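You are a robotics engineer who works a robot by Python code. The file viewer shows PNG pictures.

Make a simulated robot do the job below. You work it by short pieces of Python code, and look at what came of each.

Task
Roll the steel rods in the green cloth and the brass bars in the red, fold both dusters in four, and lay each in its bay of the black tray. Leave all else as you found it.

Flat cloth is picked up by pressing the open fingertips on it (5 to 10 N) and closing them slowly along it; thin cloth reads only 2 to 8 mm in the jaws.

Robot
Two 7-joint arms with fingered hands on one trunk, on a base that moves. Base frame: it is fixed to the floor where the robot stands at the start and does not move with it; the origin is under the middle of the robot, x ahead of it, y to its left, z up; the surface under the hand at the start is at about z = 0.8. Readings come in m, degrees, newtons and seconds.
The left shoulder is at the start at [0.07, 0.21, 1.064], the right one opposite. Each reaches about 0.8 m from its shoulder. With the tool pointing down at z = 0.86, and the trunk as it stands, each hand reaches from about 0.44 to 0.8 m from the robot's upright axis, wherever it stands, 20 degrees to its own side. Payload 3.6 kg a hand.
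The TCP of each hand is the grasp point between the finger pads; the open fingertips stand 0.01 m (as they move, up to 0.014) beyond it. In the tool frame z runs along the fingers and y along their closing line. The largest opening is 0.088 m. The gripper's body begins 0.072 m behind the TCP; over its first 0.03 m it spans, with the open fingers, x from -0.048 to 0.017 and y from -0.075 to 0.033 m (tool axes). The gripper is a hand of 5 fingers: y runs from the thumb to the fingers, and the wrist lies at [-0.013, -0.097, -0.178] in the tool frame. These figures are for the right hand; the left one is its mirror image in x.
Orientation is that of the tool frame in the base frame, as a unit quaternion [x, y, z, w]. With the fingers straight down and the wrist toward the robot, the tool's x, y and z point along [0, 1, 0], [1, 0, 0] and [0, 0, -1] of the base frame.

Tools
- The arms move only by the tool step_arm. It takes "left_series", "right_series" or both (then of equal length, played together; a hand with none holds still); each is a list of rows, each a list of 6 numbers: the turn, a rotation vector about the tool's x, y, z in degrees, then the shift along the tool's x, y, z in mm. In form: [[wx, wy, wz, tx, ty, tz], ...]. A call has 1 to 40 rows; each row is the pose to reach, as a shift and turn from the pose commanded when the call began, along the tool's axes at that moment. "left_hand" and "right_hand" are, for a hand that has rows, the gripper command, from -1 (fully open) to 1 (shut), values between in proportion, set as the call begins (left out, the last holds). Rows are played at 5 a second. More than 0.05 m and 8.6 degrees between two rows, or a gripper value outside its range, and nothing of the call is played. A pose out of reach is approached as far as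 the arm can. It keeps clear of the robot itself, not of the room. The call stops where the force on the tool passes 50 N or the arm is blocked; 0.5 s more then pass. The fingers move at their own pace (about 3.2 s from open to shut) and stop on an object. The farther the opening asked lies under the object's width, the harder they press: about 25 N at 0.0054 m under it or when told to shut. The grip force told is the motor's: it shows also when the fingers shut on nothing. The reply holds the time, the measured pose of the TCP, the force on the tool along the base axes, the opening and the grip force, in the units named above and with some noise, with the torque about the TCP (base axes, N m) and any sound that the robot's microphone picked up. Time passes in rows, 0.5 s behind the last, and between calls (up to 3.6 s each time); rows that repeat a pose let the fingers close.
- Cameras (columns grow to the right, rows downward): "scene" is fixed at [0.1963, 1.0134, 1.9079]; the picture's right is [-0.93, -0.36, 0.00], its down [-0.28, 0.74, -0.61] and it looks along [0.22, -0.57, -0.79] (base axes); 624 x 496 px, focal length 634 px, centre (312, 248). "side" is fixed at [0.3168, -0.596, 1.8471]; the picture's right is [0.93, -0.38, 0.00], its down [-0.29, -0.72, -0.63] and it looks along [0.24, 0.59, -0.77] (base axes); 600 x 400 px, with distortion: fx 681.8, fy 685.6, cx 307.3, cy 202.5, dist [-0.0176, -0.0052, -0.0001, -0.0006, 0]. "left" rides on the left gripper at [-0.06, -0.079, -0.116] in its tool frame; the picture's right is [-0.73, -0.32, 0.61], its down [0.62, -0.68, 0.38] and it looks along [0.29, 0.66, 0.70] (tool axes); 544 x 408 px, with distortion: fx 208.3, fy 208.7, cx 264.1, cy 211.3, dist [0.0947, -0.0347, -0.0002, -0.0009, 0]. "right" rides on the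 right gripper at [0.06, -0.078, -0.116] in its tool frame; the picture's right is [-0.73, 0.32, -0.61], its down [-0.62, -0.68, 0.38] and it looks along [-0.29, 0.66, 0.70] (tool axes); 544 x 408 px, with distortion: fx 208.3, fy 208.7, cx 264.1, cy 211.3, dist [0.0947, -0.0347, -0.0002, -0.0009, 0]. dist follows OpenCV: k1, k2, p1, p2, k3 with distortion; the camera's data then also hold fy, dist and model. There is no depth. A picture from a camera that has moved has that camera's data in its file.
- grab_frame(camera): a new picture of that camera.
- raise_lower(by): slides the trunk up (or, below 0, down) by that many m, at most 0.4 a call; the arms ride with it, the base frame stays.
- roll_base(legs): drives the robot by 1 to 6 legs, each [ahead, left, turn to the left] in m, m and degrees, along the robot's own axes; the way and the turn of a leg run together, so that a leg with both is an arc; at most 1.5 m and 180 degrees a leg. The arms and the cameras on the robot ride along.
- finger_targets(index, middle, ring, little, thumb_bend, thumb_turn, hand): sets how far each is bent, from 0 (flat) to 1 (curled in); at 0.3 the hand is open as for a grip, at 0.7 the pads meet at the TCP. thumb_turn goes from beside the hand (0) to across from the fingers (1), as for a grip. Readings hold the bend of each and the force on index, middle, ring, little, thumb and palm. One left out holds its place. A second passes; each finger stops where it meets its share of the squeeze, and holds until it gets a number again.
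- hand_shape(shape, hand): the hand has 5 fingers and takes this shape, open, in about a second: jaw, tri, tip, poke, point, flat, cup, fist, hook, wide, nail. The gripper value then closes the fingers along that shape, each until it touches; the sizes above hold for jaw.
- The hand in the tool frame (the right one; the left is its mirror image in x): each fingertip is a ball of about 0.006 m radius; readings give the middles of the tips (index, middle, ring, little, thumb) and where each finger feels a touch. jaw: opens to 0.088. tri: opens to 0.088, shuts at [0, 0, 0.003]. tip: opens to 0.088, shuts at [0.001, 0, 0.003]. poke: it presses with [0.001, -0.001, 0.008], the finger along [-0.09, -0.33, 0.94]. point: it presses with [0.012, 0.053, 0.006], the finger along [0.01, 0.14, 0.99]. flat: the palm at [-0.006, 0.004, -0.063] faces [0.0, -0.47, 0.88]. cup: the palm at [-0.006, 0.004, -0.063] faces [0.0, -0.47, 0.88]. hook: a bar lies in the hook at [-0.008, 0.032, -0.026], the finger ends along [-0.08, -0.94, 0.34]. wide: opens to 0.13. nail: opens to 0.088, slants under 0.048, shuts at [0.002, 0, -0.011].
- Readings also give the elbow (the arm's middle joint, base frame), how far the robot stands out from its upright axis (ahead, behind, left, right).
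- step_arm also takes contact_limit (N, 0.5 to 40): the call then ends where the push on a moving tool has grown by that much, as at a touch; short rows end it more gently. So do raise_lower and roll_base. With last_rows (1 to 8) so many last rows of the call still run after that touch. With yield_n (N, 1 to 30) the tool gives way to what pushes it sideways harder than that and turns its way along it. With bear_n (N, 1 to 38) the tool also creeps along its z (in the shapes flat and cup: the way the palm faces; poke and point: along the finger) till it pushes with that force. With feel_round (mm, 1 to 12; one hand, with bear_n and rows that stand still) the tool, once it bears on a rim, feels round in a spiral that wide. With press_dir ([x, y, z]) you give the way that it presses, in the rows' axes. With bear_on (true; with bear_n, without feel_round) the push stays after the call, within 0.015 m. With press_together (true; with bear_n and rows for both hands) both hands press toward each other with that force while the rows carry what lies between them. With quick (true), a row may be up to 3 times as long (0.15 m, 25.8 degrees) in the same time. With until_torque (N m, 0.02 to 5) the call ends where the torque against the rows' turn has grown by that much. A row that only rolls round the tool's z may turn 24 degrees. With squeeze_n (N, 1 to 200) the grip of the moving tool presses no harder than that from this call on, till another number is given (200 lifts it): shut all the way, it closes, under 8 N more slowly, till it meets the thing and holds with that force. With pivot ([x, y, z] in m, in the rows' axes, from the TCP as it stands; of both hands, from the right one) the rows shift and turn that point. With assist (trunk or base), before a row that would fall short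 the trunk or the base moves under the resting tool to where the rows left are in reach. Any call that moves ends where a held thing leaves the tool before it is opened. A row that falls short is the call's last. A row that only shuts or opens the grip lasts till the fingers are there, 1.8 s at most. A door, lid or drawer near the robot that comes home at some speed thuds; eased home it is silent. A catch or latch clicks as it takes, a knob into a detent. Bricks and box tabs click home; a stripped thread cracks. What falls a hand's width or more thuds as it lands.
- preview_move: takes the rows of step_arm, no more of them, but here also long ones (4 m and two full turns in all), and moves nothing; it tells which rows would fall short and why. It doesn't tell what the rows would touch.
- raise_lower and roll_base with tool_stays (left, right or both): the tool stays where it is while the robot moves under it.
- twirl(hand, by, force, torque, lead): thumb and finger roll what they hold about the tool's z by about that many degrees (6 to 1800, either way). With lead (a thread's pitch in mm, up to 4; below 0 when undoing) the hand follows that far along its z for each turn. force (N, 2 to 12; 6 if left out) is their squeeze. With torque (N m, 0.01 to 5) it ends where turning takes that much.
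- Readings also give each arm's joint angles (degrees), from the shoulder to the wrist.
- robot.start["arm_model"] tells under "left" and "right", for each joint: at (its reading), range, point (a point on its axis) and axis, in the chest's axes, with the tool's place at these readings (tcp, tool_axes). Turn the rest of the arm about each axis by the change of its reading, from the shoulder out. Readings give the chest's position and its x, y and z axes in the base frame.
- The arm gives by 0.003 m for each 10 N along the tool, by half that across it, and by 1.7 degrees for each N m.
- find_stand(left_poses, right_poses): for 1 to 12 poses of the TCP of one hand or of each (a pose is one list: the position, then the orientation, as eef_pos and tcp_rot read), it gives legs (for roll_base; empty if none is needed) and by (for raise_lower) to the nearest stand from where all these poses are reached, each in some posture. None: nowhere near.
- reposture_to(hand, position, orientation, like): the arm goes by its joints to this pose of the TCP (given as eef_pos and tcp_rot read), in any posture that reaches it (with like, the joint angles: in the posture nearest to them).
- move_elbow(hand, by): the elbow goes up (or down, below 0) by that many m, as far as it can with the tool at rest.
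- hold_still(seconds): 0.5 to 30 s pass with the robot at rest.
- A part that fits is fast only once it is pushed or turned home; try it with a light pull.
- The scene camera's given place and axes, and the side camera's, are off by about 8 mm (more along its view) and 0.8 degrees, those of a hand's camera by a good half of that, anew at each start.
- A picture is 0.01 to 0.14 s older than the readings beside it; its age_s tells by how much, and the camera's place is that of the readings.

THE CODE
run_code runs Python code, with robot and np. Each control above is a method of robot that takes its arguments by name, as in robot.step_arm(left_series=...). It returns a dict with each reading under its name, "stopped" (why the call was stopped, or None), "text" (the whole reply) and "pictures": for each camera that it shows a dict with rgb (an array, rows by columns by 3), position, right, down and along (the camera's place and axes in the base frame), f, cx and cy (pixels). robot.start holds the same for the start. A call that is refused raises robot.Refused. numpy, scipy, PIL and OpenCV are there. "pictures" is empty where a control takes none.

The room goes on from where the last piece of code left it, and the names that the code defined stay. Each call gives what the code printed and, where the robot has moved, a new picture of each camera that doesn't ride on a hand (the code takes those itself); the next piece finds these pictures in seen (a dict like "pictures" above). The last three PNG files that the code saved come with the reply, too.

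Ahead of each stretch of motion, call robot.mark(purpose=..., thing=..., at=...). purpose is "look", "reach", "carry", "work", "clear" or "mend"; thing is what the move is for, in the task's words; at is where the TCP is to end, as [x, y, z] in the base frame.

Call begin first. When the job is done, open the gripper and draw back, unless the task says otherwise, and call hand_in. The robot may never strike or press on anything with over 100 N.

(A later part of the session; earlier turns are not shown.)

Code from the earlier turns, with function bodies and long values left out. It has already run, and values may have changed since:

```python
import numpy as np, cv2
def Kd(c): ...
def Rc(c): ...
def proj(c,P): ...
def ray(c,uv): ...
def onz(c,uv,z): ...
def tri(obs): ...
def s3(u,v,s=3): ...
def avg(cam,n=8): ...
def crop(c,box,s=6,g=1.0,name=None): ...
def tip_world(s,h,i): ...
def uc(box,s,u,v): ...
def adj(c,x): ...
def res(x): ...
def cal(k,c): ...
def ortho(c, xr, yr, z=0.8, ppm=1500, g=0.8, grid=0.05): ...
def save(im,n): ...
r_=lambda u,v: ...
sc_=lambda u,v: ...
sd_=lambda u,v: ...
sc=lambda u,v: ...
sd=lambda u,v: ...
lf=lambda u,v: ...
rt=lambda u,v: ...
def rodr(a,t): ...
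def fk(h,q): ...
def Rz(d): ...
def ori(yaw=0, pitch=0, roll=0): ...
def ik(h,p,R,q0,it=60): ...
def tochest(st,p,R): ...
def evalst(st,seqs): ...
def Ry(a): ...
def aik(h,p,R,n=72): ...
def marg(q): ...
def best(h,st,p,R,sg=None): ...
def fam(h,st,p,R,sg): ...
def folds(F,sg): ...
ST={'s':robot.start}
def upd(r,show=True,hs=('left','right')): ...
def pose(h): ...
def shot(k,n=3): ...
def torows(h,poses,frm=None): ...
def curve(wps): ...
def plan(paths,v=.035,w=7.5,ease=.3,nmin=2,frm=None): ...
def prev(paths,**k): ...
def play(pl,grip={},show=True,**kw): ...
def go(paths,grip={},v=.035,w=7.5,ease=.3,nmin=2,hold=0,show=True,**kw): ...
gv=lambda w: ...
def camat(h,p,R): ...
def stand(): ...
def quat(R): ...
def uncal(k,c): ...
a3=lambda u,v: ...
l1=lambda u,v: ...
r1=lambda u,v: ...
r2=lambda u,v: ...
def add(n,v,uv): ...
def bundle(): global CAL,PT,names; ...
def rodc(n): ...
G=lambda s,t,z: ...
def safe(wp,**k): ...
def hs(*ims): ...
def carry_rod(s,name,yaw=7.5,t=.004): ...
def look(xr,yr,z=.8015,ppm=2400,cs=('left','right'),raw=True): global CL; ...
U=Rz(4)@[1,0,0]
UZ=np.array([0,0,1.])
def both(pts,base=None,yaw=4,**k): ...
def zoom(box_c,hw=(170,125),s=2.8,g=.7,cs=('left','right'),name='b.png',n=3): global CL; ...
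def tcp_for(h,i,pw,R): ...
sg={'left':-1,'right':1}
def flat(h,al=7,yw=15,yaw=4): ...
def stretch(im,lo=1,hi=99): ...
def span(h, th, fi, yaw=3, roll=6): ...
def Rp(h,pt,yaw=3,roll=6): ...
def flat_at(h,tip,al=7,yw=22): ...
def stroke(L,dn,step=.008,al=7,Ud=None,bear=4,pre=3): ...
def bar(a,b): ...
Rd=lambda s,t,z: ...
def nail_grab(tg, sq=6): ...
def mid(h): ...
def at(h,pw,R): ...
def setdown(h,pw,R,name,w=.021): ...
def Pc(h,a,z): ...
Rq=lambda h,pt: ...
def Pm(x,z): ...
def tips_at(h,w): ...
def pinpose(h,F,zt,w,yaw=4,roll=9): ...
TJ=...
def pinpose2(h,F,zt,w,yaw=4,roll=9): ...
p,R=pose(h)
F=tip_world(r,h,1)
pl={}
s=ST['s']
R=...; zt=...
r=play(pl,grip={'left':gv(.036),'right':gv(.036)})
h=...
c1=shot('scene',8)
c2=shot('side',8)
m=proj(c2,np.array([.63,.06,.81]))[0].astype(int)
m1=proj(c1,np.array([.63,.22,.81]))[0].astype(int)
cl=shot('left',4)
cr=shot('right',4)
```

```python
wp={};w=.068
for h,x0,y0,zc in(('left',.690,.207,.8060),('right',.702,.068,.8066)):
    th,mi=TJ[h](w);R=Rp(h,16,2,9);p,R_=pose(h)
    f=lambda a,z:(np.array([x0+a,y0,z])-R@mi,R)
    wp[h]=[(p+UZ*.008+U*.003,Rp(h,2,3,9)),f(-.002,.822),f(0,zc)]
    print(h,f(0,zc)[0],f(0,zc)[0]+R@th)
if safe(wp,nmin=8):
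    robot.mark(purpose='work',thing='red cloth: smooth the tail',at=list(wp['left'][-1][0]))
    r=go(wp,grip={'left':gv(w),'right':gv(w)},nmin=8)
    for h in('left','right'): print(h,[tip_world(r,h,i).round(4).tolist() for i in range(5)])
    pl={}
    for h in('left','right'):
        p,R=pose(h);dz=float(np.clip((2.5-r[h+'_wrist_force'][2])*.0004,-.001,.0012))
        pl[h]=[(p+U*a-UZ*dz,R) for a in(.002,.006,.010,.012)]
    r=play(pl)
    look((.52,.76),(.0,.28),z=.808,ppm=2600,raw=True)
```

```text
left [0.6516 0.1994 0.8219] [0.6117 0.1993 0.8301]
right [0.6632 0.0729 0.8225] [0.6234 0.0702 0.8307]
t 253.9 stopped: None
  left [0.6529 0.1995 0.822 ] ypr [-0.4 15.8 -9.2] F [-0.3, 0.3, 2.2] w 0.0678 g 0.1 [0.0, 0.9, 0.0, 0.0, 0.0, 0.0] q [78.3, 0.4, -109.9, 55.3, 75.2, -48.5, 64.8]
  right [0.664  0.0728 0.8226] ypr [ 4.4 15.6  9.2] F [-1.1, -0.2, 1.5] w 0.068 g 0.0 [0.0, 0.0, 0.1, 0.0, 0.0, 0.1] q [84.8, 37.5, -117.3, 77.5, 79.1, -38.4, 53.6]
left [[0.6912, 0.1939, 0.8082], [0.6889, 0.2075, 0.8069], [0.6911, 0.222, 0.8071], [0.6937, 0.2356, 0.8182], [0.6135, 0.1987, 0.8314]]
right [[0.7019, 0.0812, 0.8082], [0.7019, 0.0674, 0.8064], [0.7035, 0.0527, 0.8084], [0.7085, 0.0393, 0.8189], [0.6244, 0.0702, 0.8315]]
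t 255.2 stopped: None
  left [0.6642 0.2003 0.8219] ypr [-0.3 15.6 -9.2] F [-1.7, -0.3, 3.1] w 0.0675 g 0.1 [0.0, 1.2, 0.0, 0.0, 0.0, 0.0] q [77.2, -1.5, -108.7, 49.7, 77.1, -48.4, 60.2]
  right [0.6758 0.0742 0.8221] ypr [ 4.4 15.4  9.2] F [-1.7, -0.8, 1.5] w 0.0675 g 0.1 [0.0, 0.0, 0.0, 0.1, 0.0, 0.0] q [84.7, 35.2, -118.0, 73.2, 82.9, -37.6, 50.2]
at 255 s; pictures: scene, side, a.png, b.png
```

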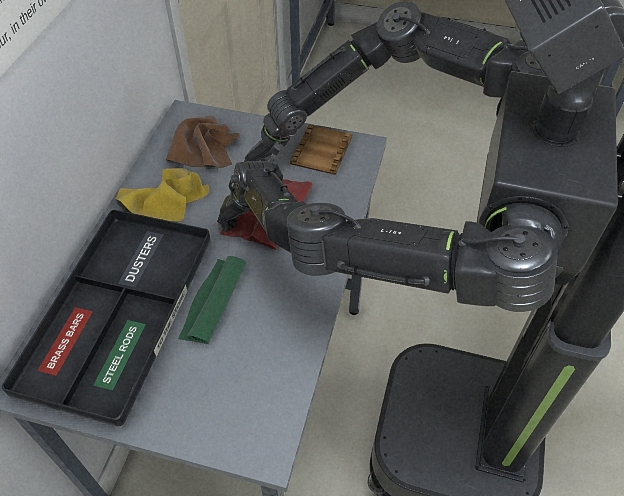

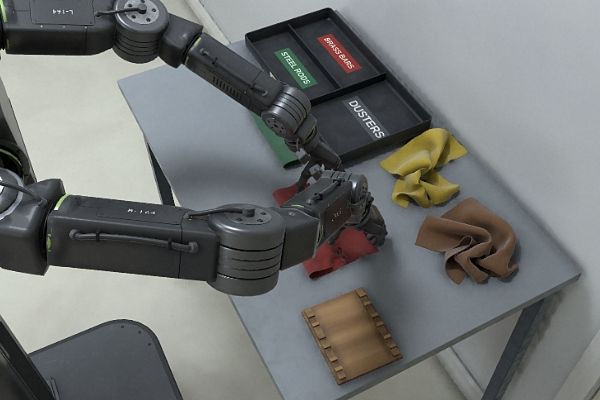

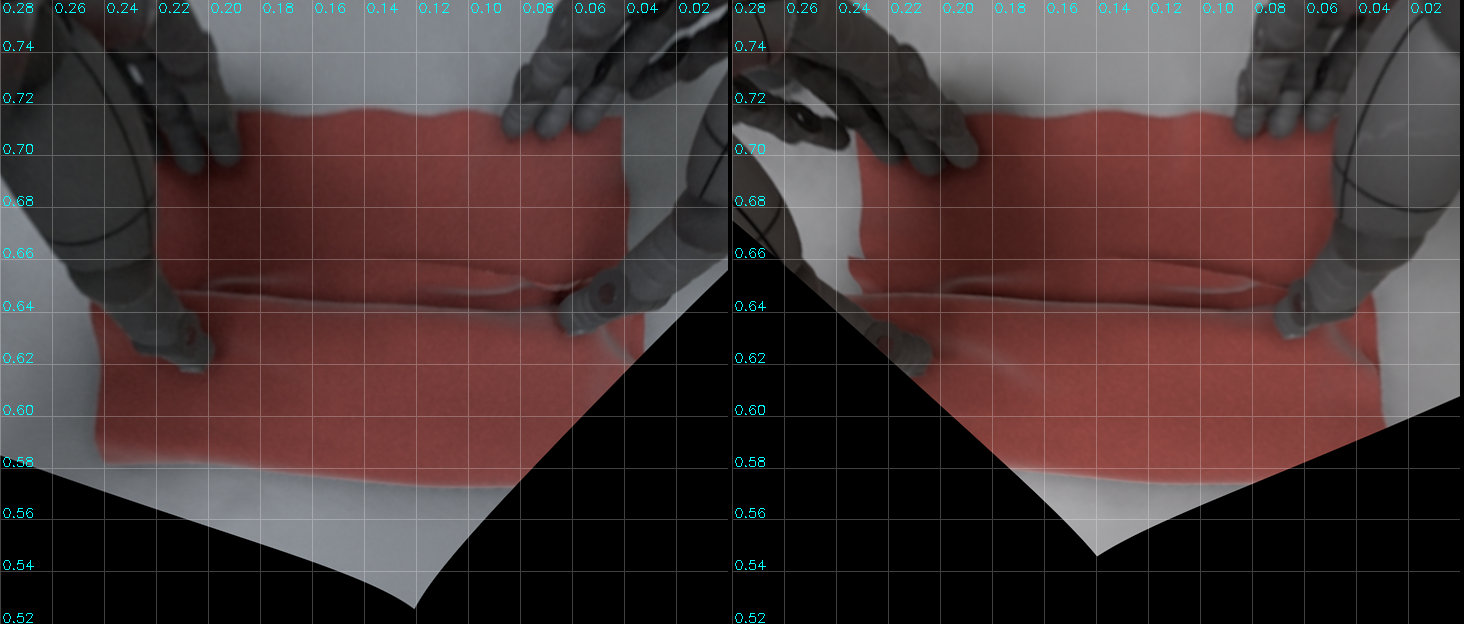

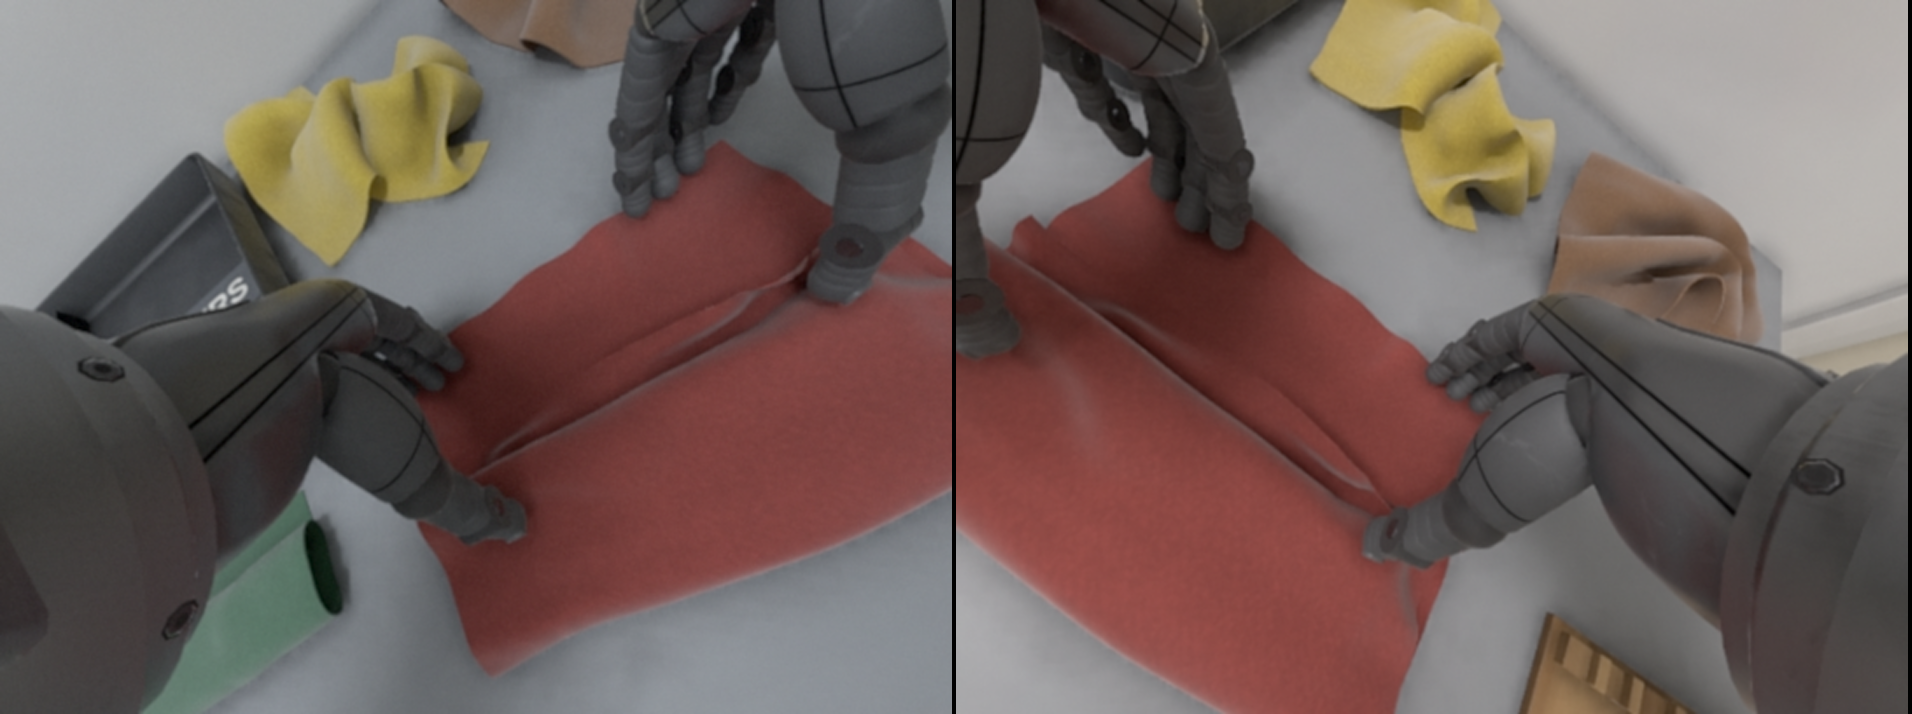

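```python
wp={};w=.037
for h,x0,y0,zc in(('left',.7045,.206,.8052),('right',.6995,.069,.8052)):
    F=np.array([x0,y0,zc]);p1,R1,pt,t=pinpose2(h,F,.8105,w,yaw=0);print(h,p1,pt,t)
    p,R=pose(h)
    wp[h]=[(p+UZ*.008+U*.003,R),(p1+UZ*.017,Rp(h,pt+8,0,9)),(p1+UZ*.007,R1),(p1,R1)]
if safe(wp,nmin=8):
    robot.mark(purpose='mend',thing='slack in the red roll',at=list(wp['left'][-1][0]))
    r=go(wp,grip={'left':gv(w),'right':gv(w)},nmin=9)
    for h in('left','right'): print(h,[tip_world(r,h,i).round(4).tolist() for i in range(5)])
    look((.52,.76),(.0,.28),z=.808,ppm=2600,raw=True)
```

```text
left [0.6791 0.1982 0.8118] 4.0 [0.6539 0.198  0.8106]
right [0.6741 0.0768 0.8118] 4.0 [0.6489 0.077  0.8106]
t 257.7 stopped: None
  left [0.6799 0.1982 0.8123] ypr [-0.8  3.6 -8.9] F [1.0, -0.5, 4.5] w 0.0375 g 0.0 [0.0, 2.8, 0.0, 0.0, 0.0, 0.1] q [72.9, 1.3, -104.8, 55.8, 52.6, -44.7, 73.7]
  right [0.6742 0.0762 0.8128] ypr [0.4 3.9 9.1] F [0.1, -0.6, 3.5] w 0.037 g 0.1 [0.0, 0.6, 0.0, 0.0, 0.0, 0.0] q [82.6, 39.0, -118.4, 83.5, 49.4, -34.2, 81.7]
left [[0.7037, 0.1923, 0.8079], [0.7027, 0.2065, 0.806], [0.7054, 0.2206, 0.8076], [0.7072, 0.2343, 0.8153], [0.6547, 0.1987, 0.8116]]
right [[0.6991, 0.0822, 0.8081], [0.6987, 0.0679, 0.8067], [0.6985, 0.0534, 0.8075], [0.7011, 0.0395, 0.8141], [0.6493, 0.0761, 0.813]]
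at 258 s; pictures: scene, side, a.png, b.png
```

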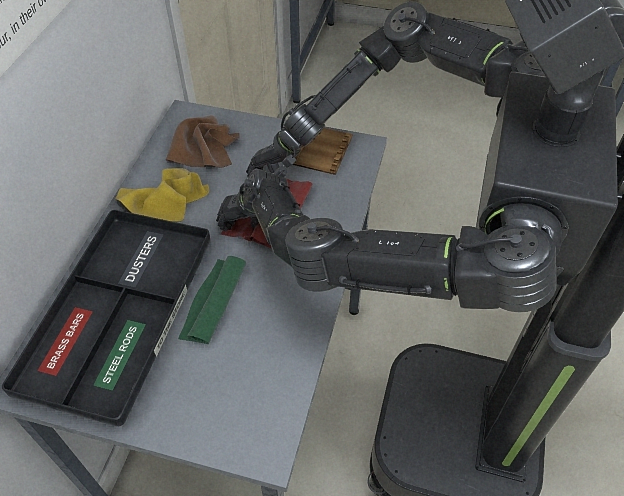

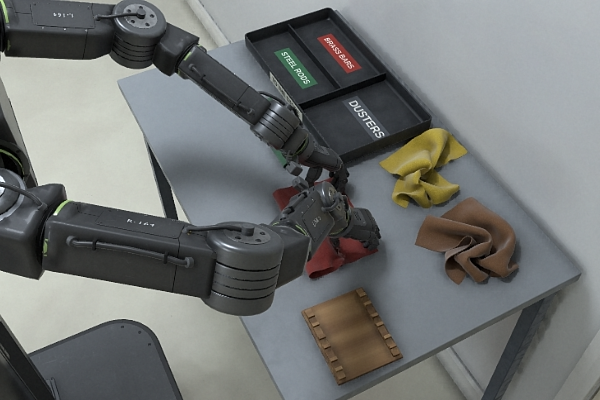

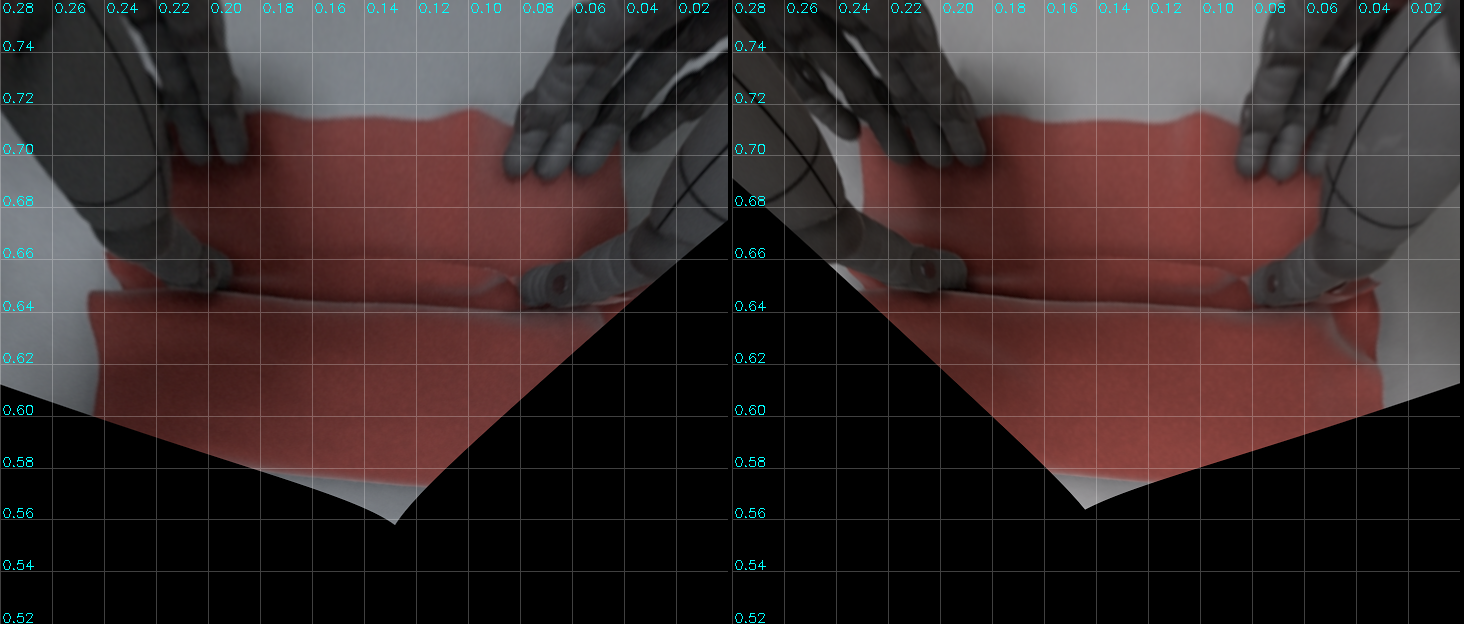

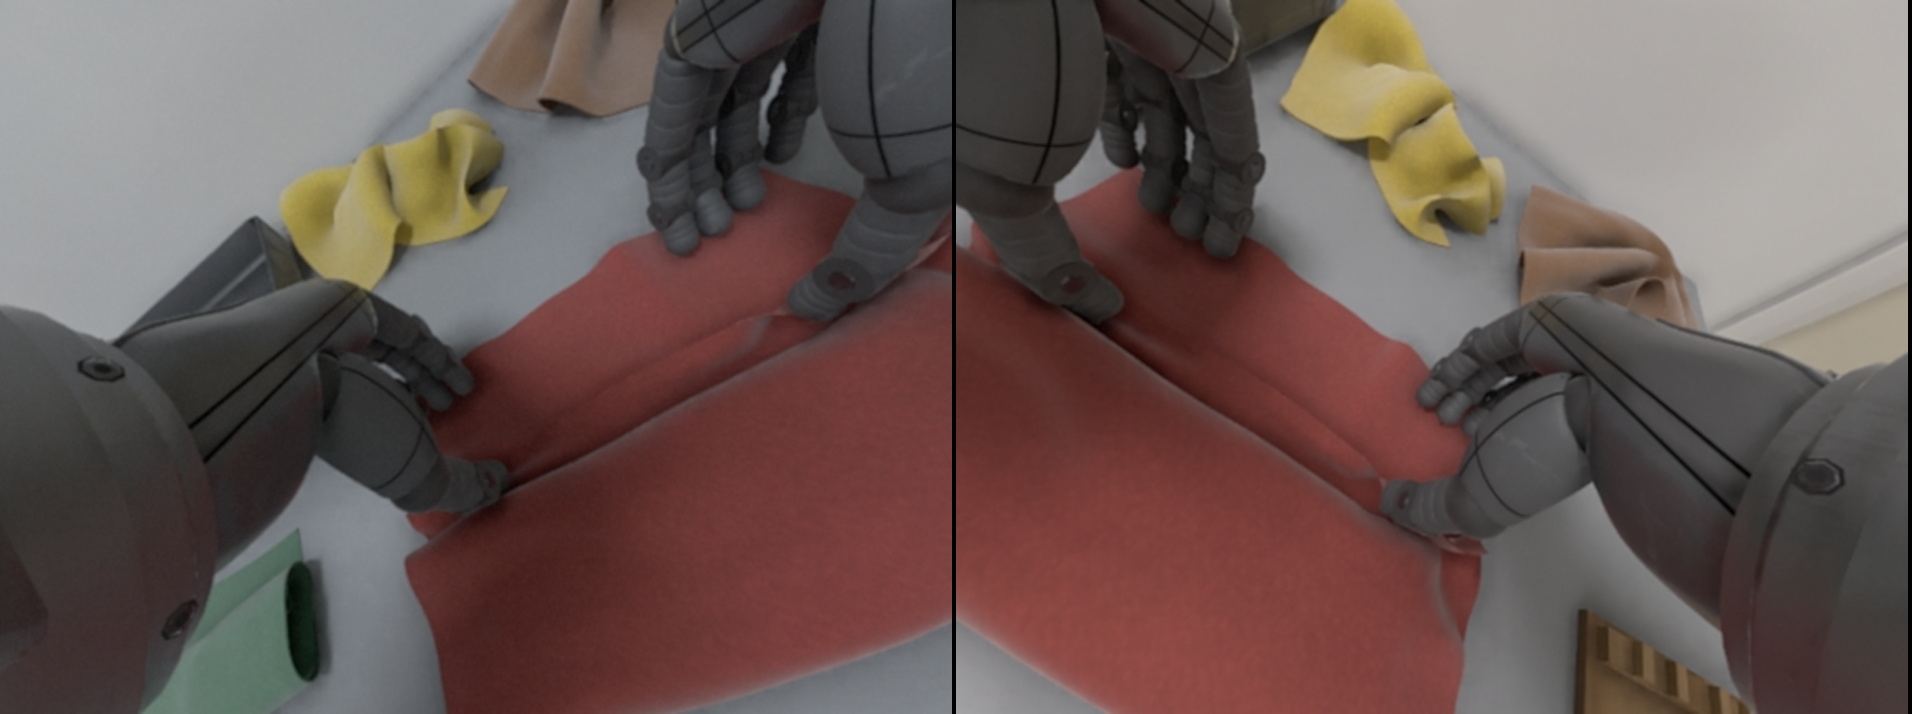

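```python
pl={};s=ST['s'];gr={}
for h,d in(('left',.039),('right',.035)):
    F=tip_world(s,h,1)-UZ*.0004;w0=s[h+'_width'];rows=[]
    for i in range(1,9):
        w=w0+min(d,.0055*i)
        p1,R1,pt,t=pinpose(h,F,.8108,w,yaw=0);rows.append((p1,R1))
    pl[h]=rows;gr[h]=gv(w0+d);print(h,p1,pt,t)
robot.mark(purpose='mend',thing='slack in the red roll',at=list(pl['left'][-1][0]))
r=play(pl,grip=gr)
for h in('left','right'): print(h,[tip_world(r,h,i).round(4).tolist() for i in range(5)])
look((.52,.76),(.0,.28),z=.808,ppm=2600,raw=True)
```

```text
left [0.6603 0.1981 0.8118] 1.75 [0.6157 0.1984 0.8109]
right [0.6565 0.0763 0.8114] 1.0 [0.614  0.0762 0.8107]
t 259.9 stopped: None
  left [0.6611 0.1979 0.8121] ypr [-0.1  1.5 -8.9] F [1.2, -0.3, 4.2] w 0.0697 g 0.0 [0.1, 1.9, 0.0, 0.0, 0.1, 0.1] q [72.9, 4.5, -105.7, 65.0, 44.1, -47.7, 83.6]
  right [0.6572 0.077  0.8116] ypr [0.4 0.9 9.1] F [0.6, -0.2, 2.4] w 0.0501 g 1.4 [0.1, 1.8, 0.0, 0.0, 0.1, 0.0] q [81.0, 42.0, -117.3, 89.9, 38.0, -36.9, 90.4]
left [[0.6969, 0.1921, 0.807], [0.7079, 0.2065, 0.8067], [0.7004, 0.2201, 0.8075], [0.7002, 0.2356, 0.8173], [0.6302, 0.1981, 0.8094]]
right [[0.6869, 0.0824, 0.8087], [0.6916, 0.0691, 0.8069], [0.6842, 0.0545, 0.8077], [0.6855, 0.0405, 0.8154], [0.6271, 0.078, 0.8096]]
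at 260 s; pictures: scene, side, a.png, b.png
```

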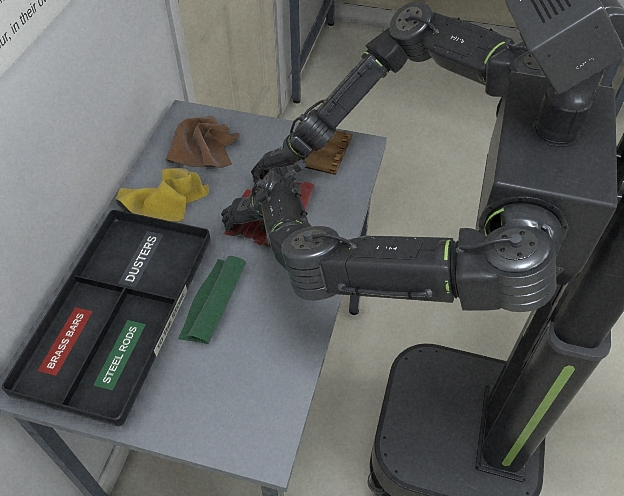

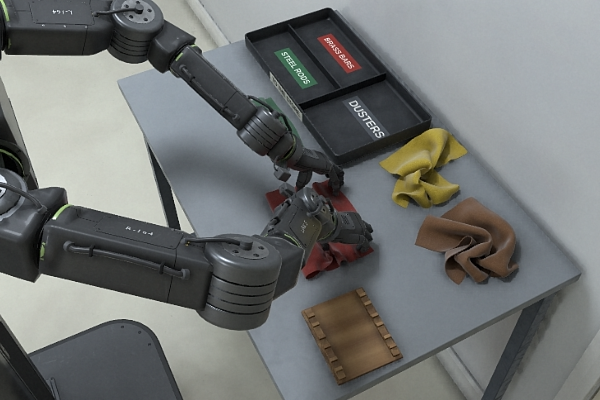

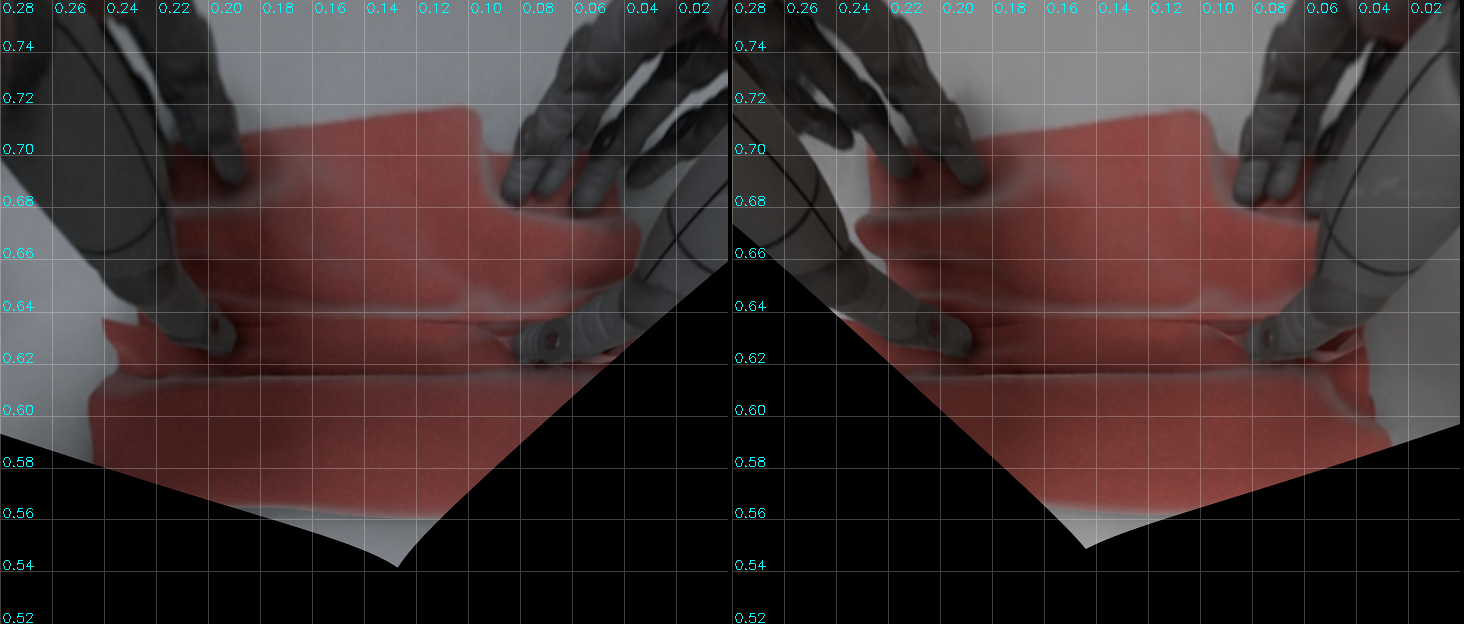

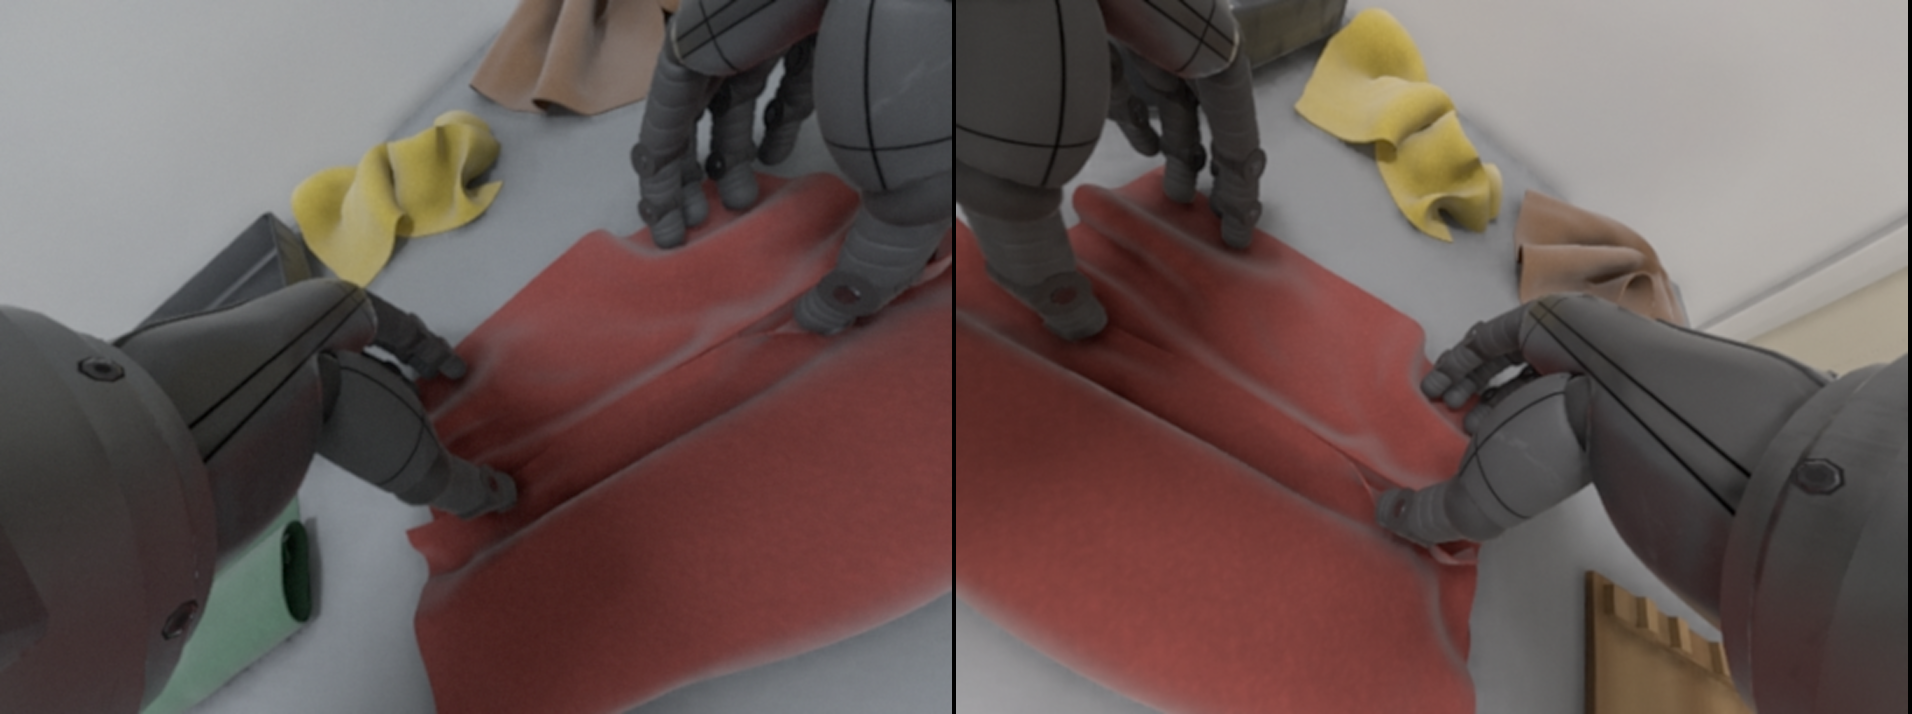

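```python
w=.033;wp={};P1={}
for h,y0 in(('left',.207),('right',.069)):
    F=np.array([.651,y0,.8103]);p1,R1,pt,t=pinpose2(h,F,.8193,w,yaw=0);print(h,p1,pt,t);P1[h]=(p1,R1)
    p,R=pose(h)
    wp[h]=[(p+UZ*.018,R),(p1+UZ*.015+U*.006,R1),(p1,R1)]
robot.mark(purpose='mend',thing='slack in the red roll',at=list(P1['left'][0]-[.06,0,0]))
pl={h:[(pose(h)[0]+UZ*dz,pose(h)[1]) for dz in(.004,.012)] for h in P1}
if safe(wp):
    r=play(pl,show=False)
    r=go(wp,grip={'left':gv(w),'right':gv(w)},nmin=8)
    for h in('left','right'): print(h,[tip_world(r,h,i).round(4).tolist() for i in range(5)])
    look((.52,.76),(.0,.28),z=.808,ppm=2600,raw=True)
```

```text
left [0.6281 0.1995 0.8187] 9.0 [0.6049 0.1996 0.8194]
right [0.6281 0.0765 0.8187] 9.0 [0.6049 0.0764 0.8194]
t 263.4 stopped: None
  left [0.6271 0.1997 0.8198] ypr [-1.5  9.2 -9.2] F [0.2, -0.1, 1.5] w 0.0336 g 0.1 [0.0, 0.0, 0.0, 0.0, 0.6, 0.0] q [73.7, 7.5, -103.6, 71.0, 52.7, -52.2, 78.1]
  right [0.6285 0.0773 0.8203] ypr [1.3 8.8 8.9] F [0.3, -1.6, 5.4] w 0.0322 g 0.1 [0.1, 0.1, 0.0, 0.0, 2.8, 0.0] q [85.5, 42.7, -120.7, 93.1, 51.9, -38.2, 82.1]
left [[0.6486, 0.1941, 0.8144], [0.6483, 0.2076, 0.8116], [0.6499, 0.222, 0.8119], [0.6535, 0.2356, 0.8199], [0.6041, 0.2002, 0.8214]]
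right [[0.6509, 0.0829, 0.8145], [0.6496, 0.0694, 0.8133], [0.6513, 0.055, 0.8129], [0.6548, 0.0401, 0.8202], [0.6059, 0.0776, 0.8208]]
at 263 s; pictures: scene, side, a.png, b.png
```

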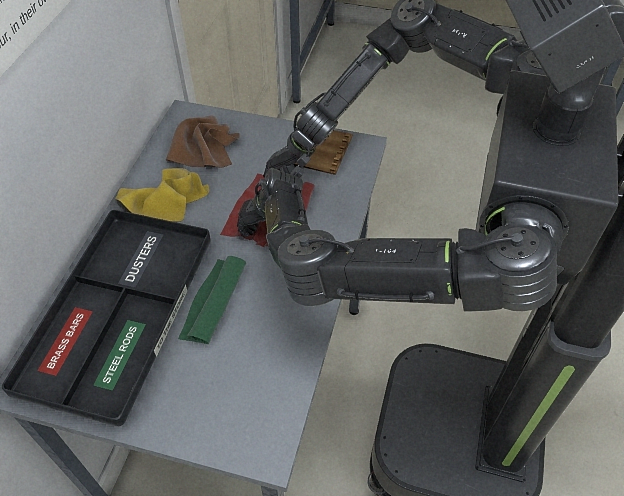

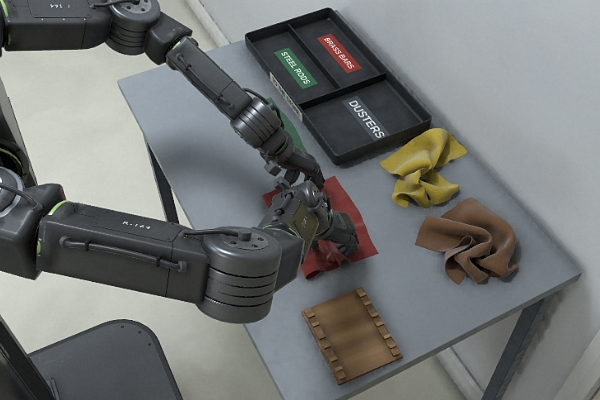

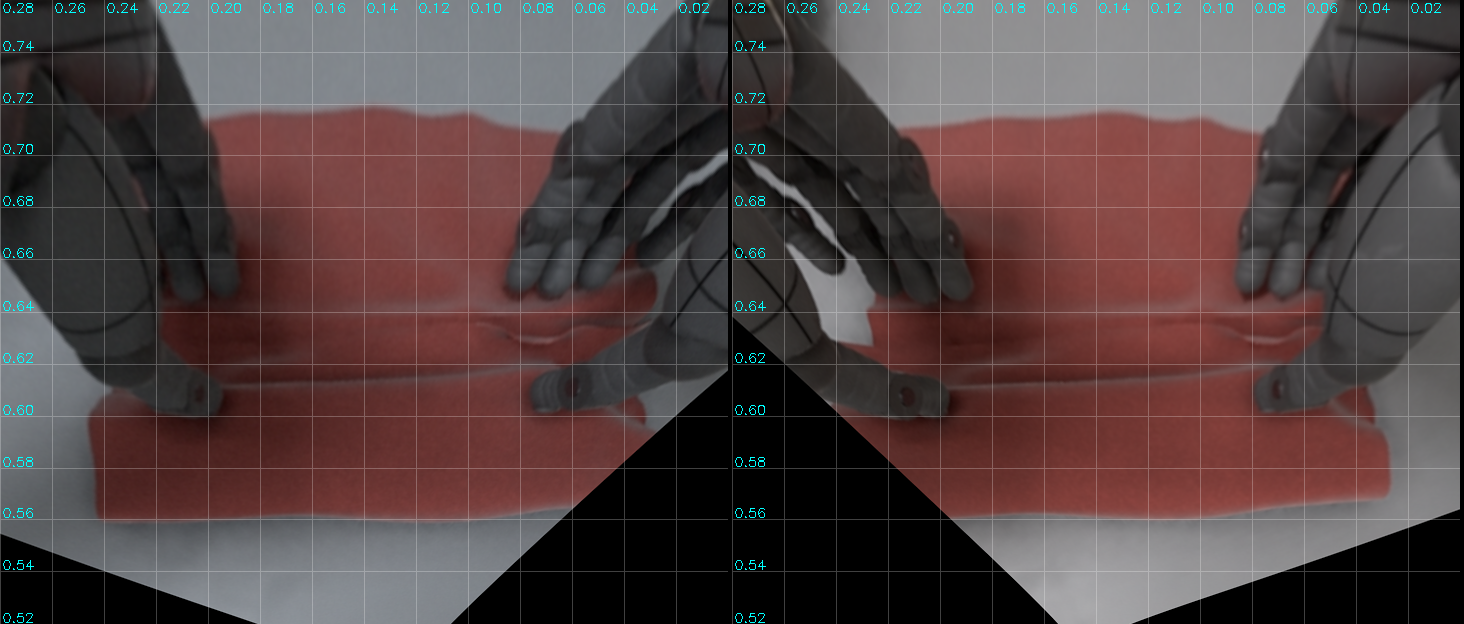

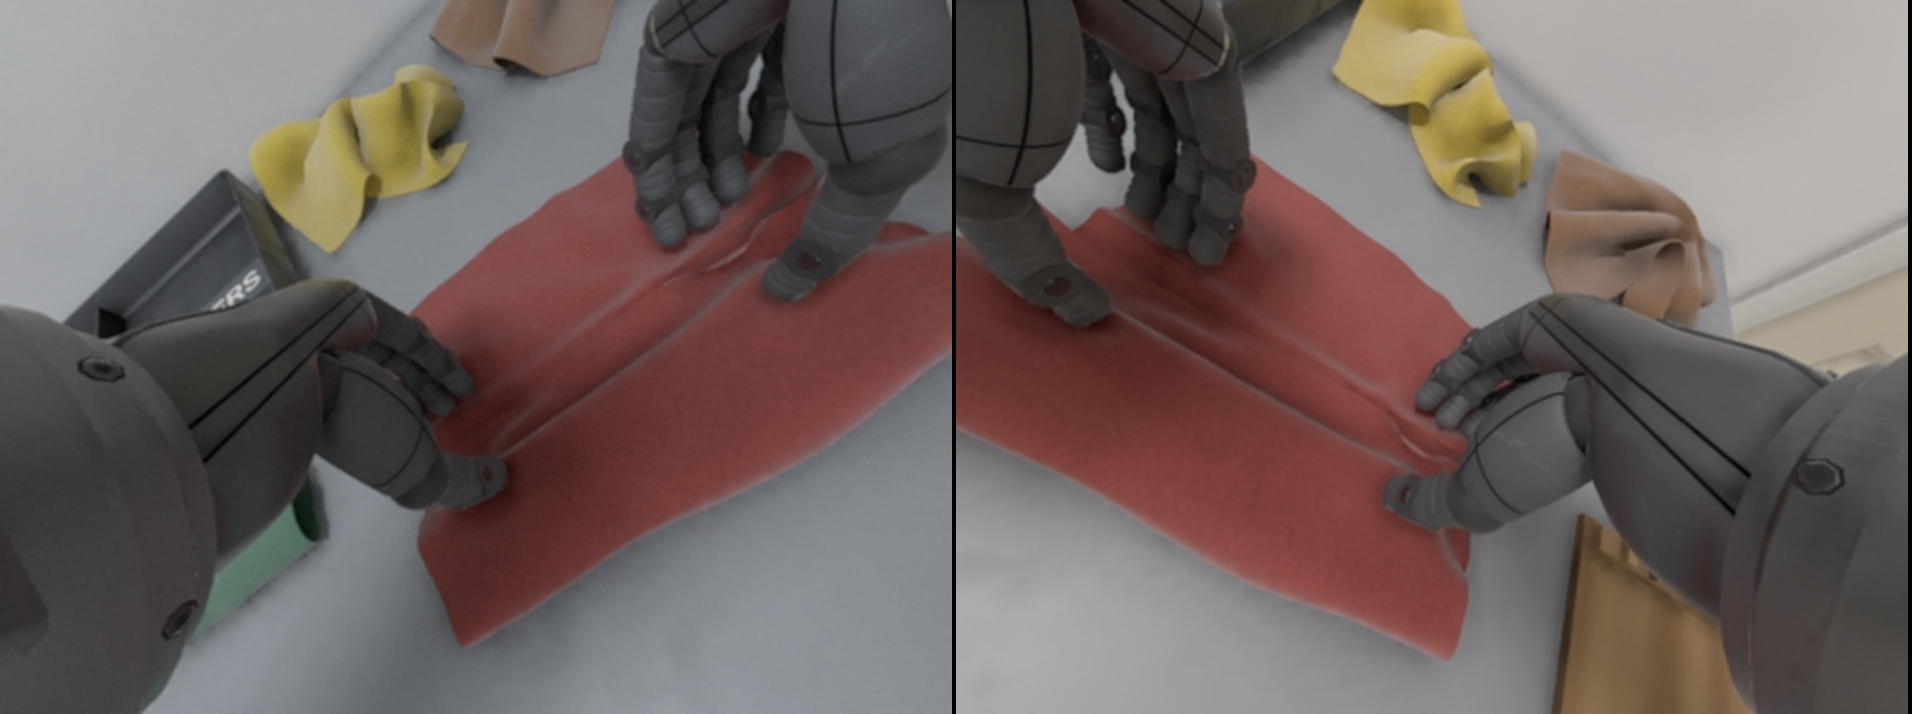

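```python
pl={};s=ST['s']
for h,xe,dzt in(('left',.587,-.0008),('right',.591,.0004)):
    F0=tip_world(s,h,1);zt=tip_world(s,h,4)[2]+dzt;rows=[]
    ss=np.cumsum([.4,.8,1,1,1,1,1,1,1,.8,.4]);ss/=ss[-1]
    for u in ss:
        F=np.array([F0[0]+(xe-F0[0])*u,F0[1],np.interp(u,[0,.3],[F0[2],.8098])])
        p1,R1,pt,t=pinpose(h,F,zt,s[h+'_width'],yaw=0);rows.append((p1,R1))
    pl[h]=rows;print(p1,pt,t)
r=play(pl)
for h in('left','right'): print(h,[tip_world(r,h,i).round(4).tolist() for i in range(5)])
look((.50,.74),(.0,.28),z=.808,ppm=2600,raw=True)
```

```text
[0.566  0.1998 0.8185] 10.75 [0.543  0.2003 0.8206]
[0.5705 0.077  0.8187] 14.0 [0.548  0.077  0.8211]
t 266.2 stopped: None
  left [0.5672 0.2    0.8179] ypr [-1.6 10.5 -9.2] F [1.1, 0.1, 1.8] w 0.0325 g 0.0 [0.0, 0.1, 0.0, 0.0, 0.3, 0.0] q [74.0, 12.5, -105.6, 87.1, 46.8, -58.2, 89.4]
  right [0.5709 0.0766 0.8171] ypr [ 2.4 13.5  9.6] F [1.1, 0.1, 2.1] w 0.0344 g 0.1 [0.0, 0.3, 0.0, 0.0, 0.1, 0.0] q [86.7, 47.6, -122.4, 103.9, 51.2, -41.6, 84.6]
left [[0.5885, 0.1943, 0.812], [0.5895, 0.2083, 0.8098], [0.5899, 0.2223, 0.8095], [0.5936, 0.2358, 0.8175], [0.5445, 0.1999, 0.8192]]
right [[0.5926, 0.0826, 0.8096], [0.593, 0.0688, 0.8072], [0.5933, 0.0547, 0.8077], [0.5976, 0.0398, 0.8145], [0.5481, 0.0763, 0.8213]]
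at 266 s; pictures: scene, side, a.png, b.png
```

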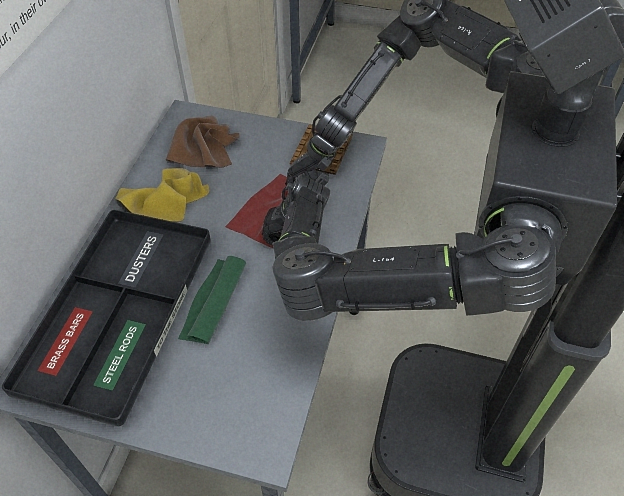

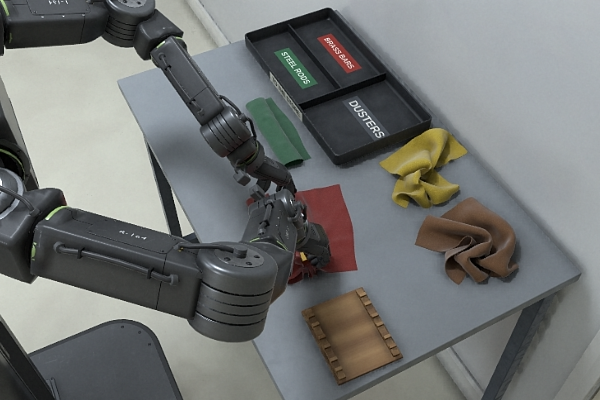

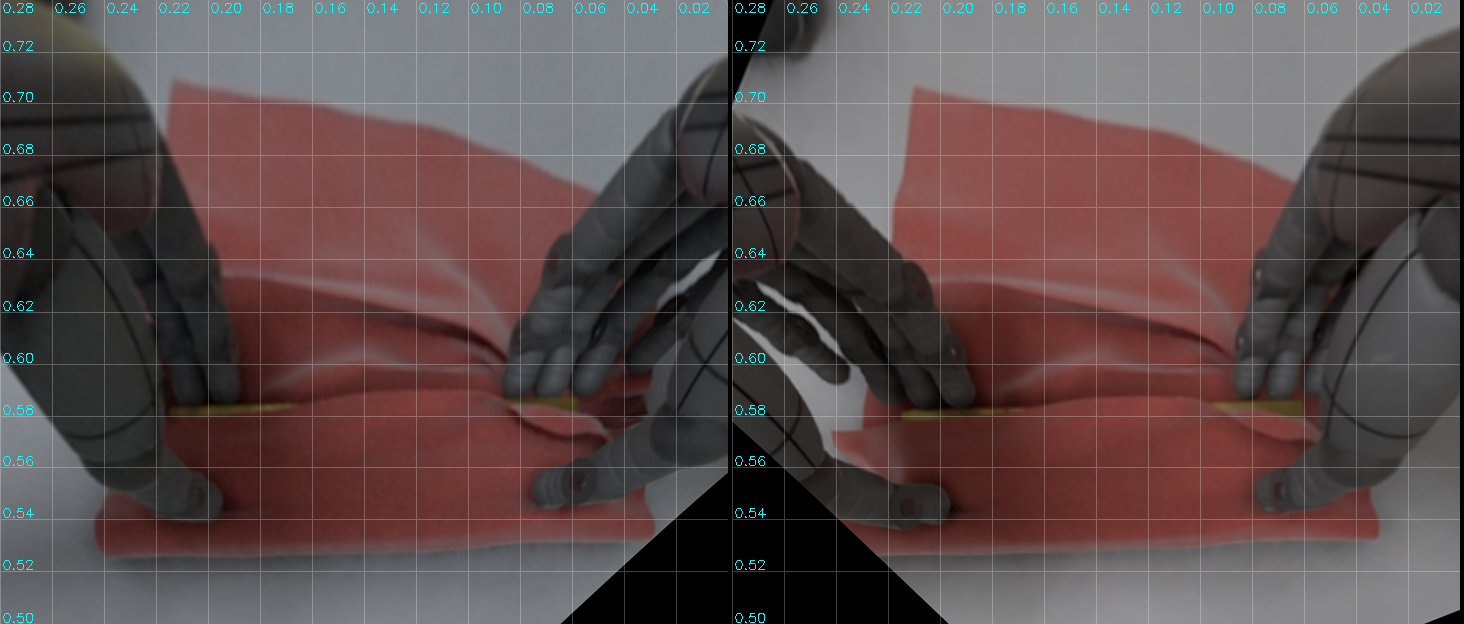

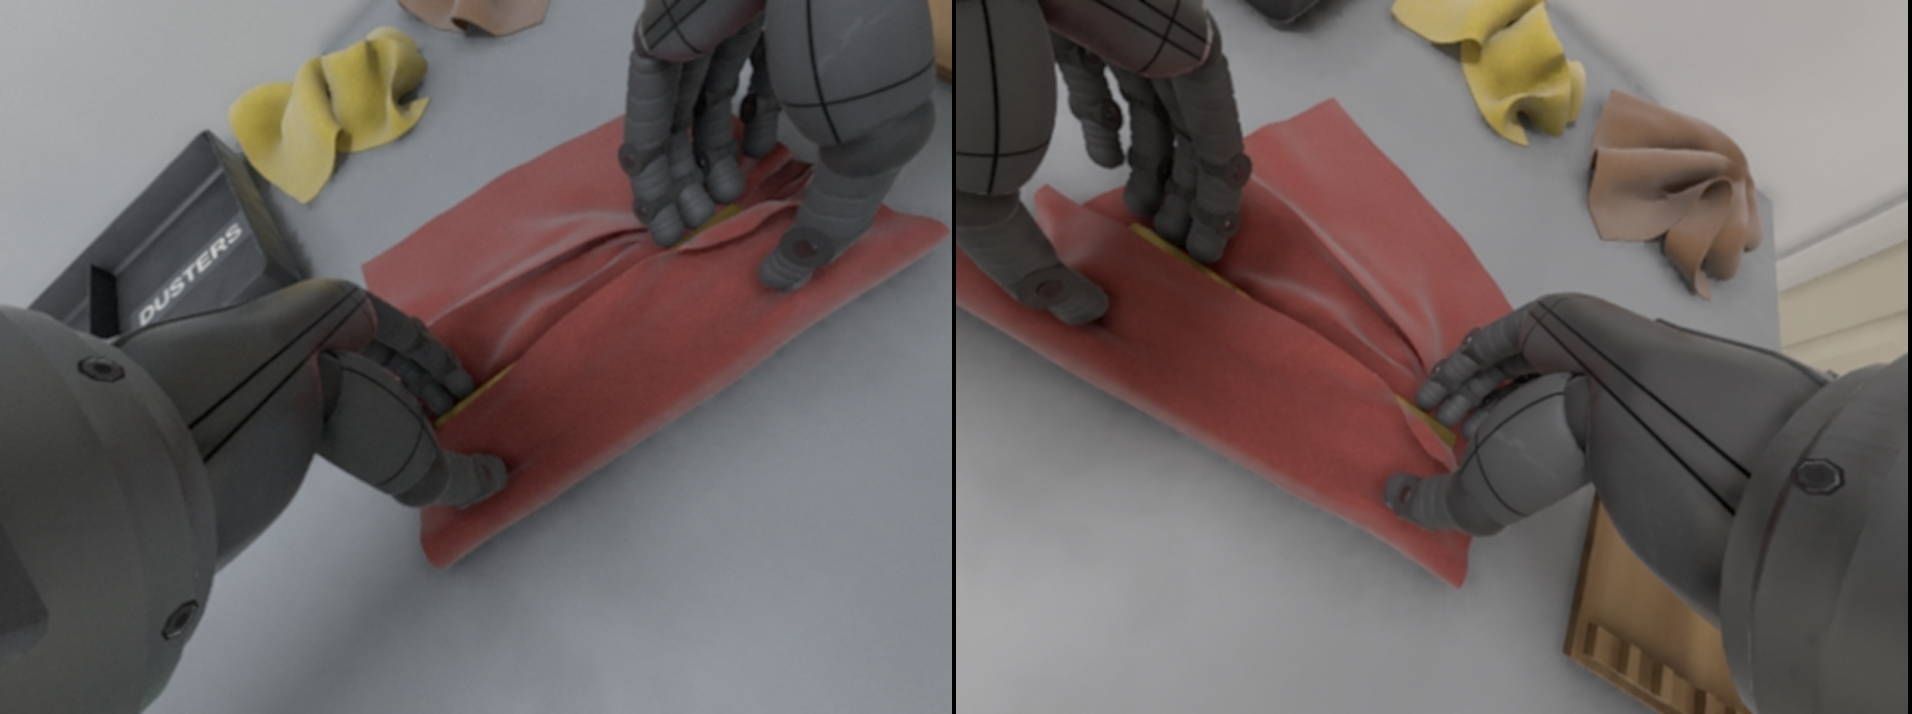

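```python
wp={}
for h,x,y,yw in(('left',.685,.200,-5),('right',.645,.034,-12)):
    p,R=pose(h)
    wp[h]=[(p+[.004,0,.014],R),(p+[.03,-sg[h]*.002,.032],Rp(h,6,yw/2,8)),(np.array([x,y,.842]),ori(yw,0,0))]
if safe(wp):
    robot.mark(purpose='reach',thing='tail of the red cloth',at=list(wp['left'][-1][0]))
    r=go(wp,grip={'left':gv(.021),'right':gv(.021)},nmin=6)
    look((.50,.74),(-.02,.26),z=.802,ppm=2600,raw=False)
    c1=shot('scene',4);c2=shot('side',4)
    save(hs(ortho(c1,(.5,.74),(-.02,.26),z=.803,ppm=2600,grid=.02),ortho(c2,(.5,.74),(-.02,.26),z=.803,ppm=2600,grid=.02)),'b.png')
```

```text
t 268.4 stopped: None
  left [0.6845 0.1996 0.8423] ypr [-5.1  0.1  0.1] F [0.2, -0.6, 0.2] w 0.0216 g 0.1 [0.0, 0.0, 0.0, 0.0, 0.1, 0.0] q [77.6, 0.1, -107.6, 59.7, 49.6, -50.8, 72.3]
  right [0.6445 0.0347 0.8417] ypr [-12.    0.4   0. ] F [-0.9, -0.6, 0.6] w 0.0213 g 0.1 [0.0, 0.1, 0.0, 0.0, 0.0, 0.0] q [87.2, 44.2, -120.3, 98.1, 38.5, -55.4, 97.9]
at 268 s; pictures: scene, side, a.png, b.png
```

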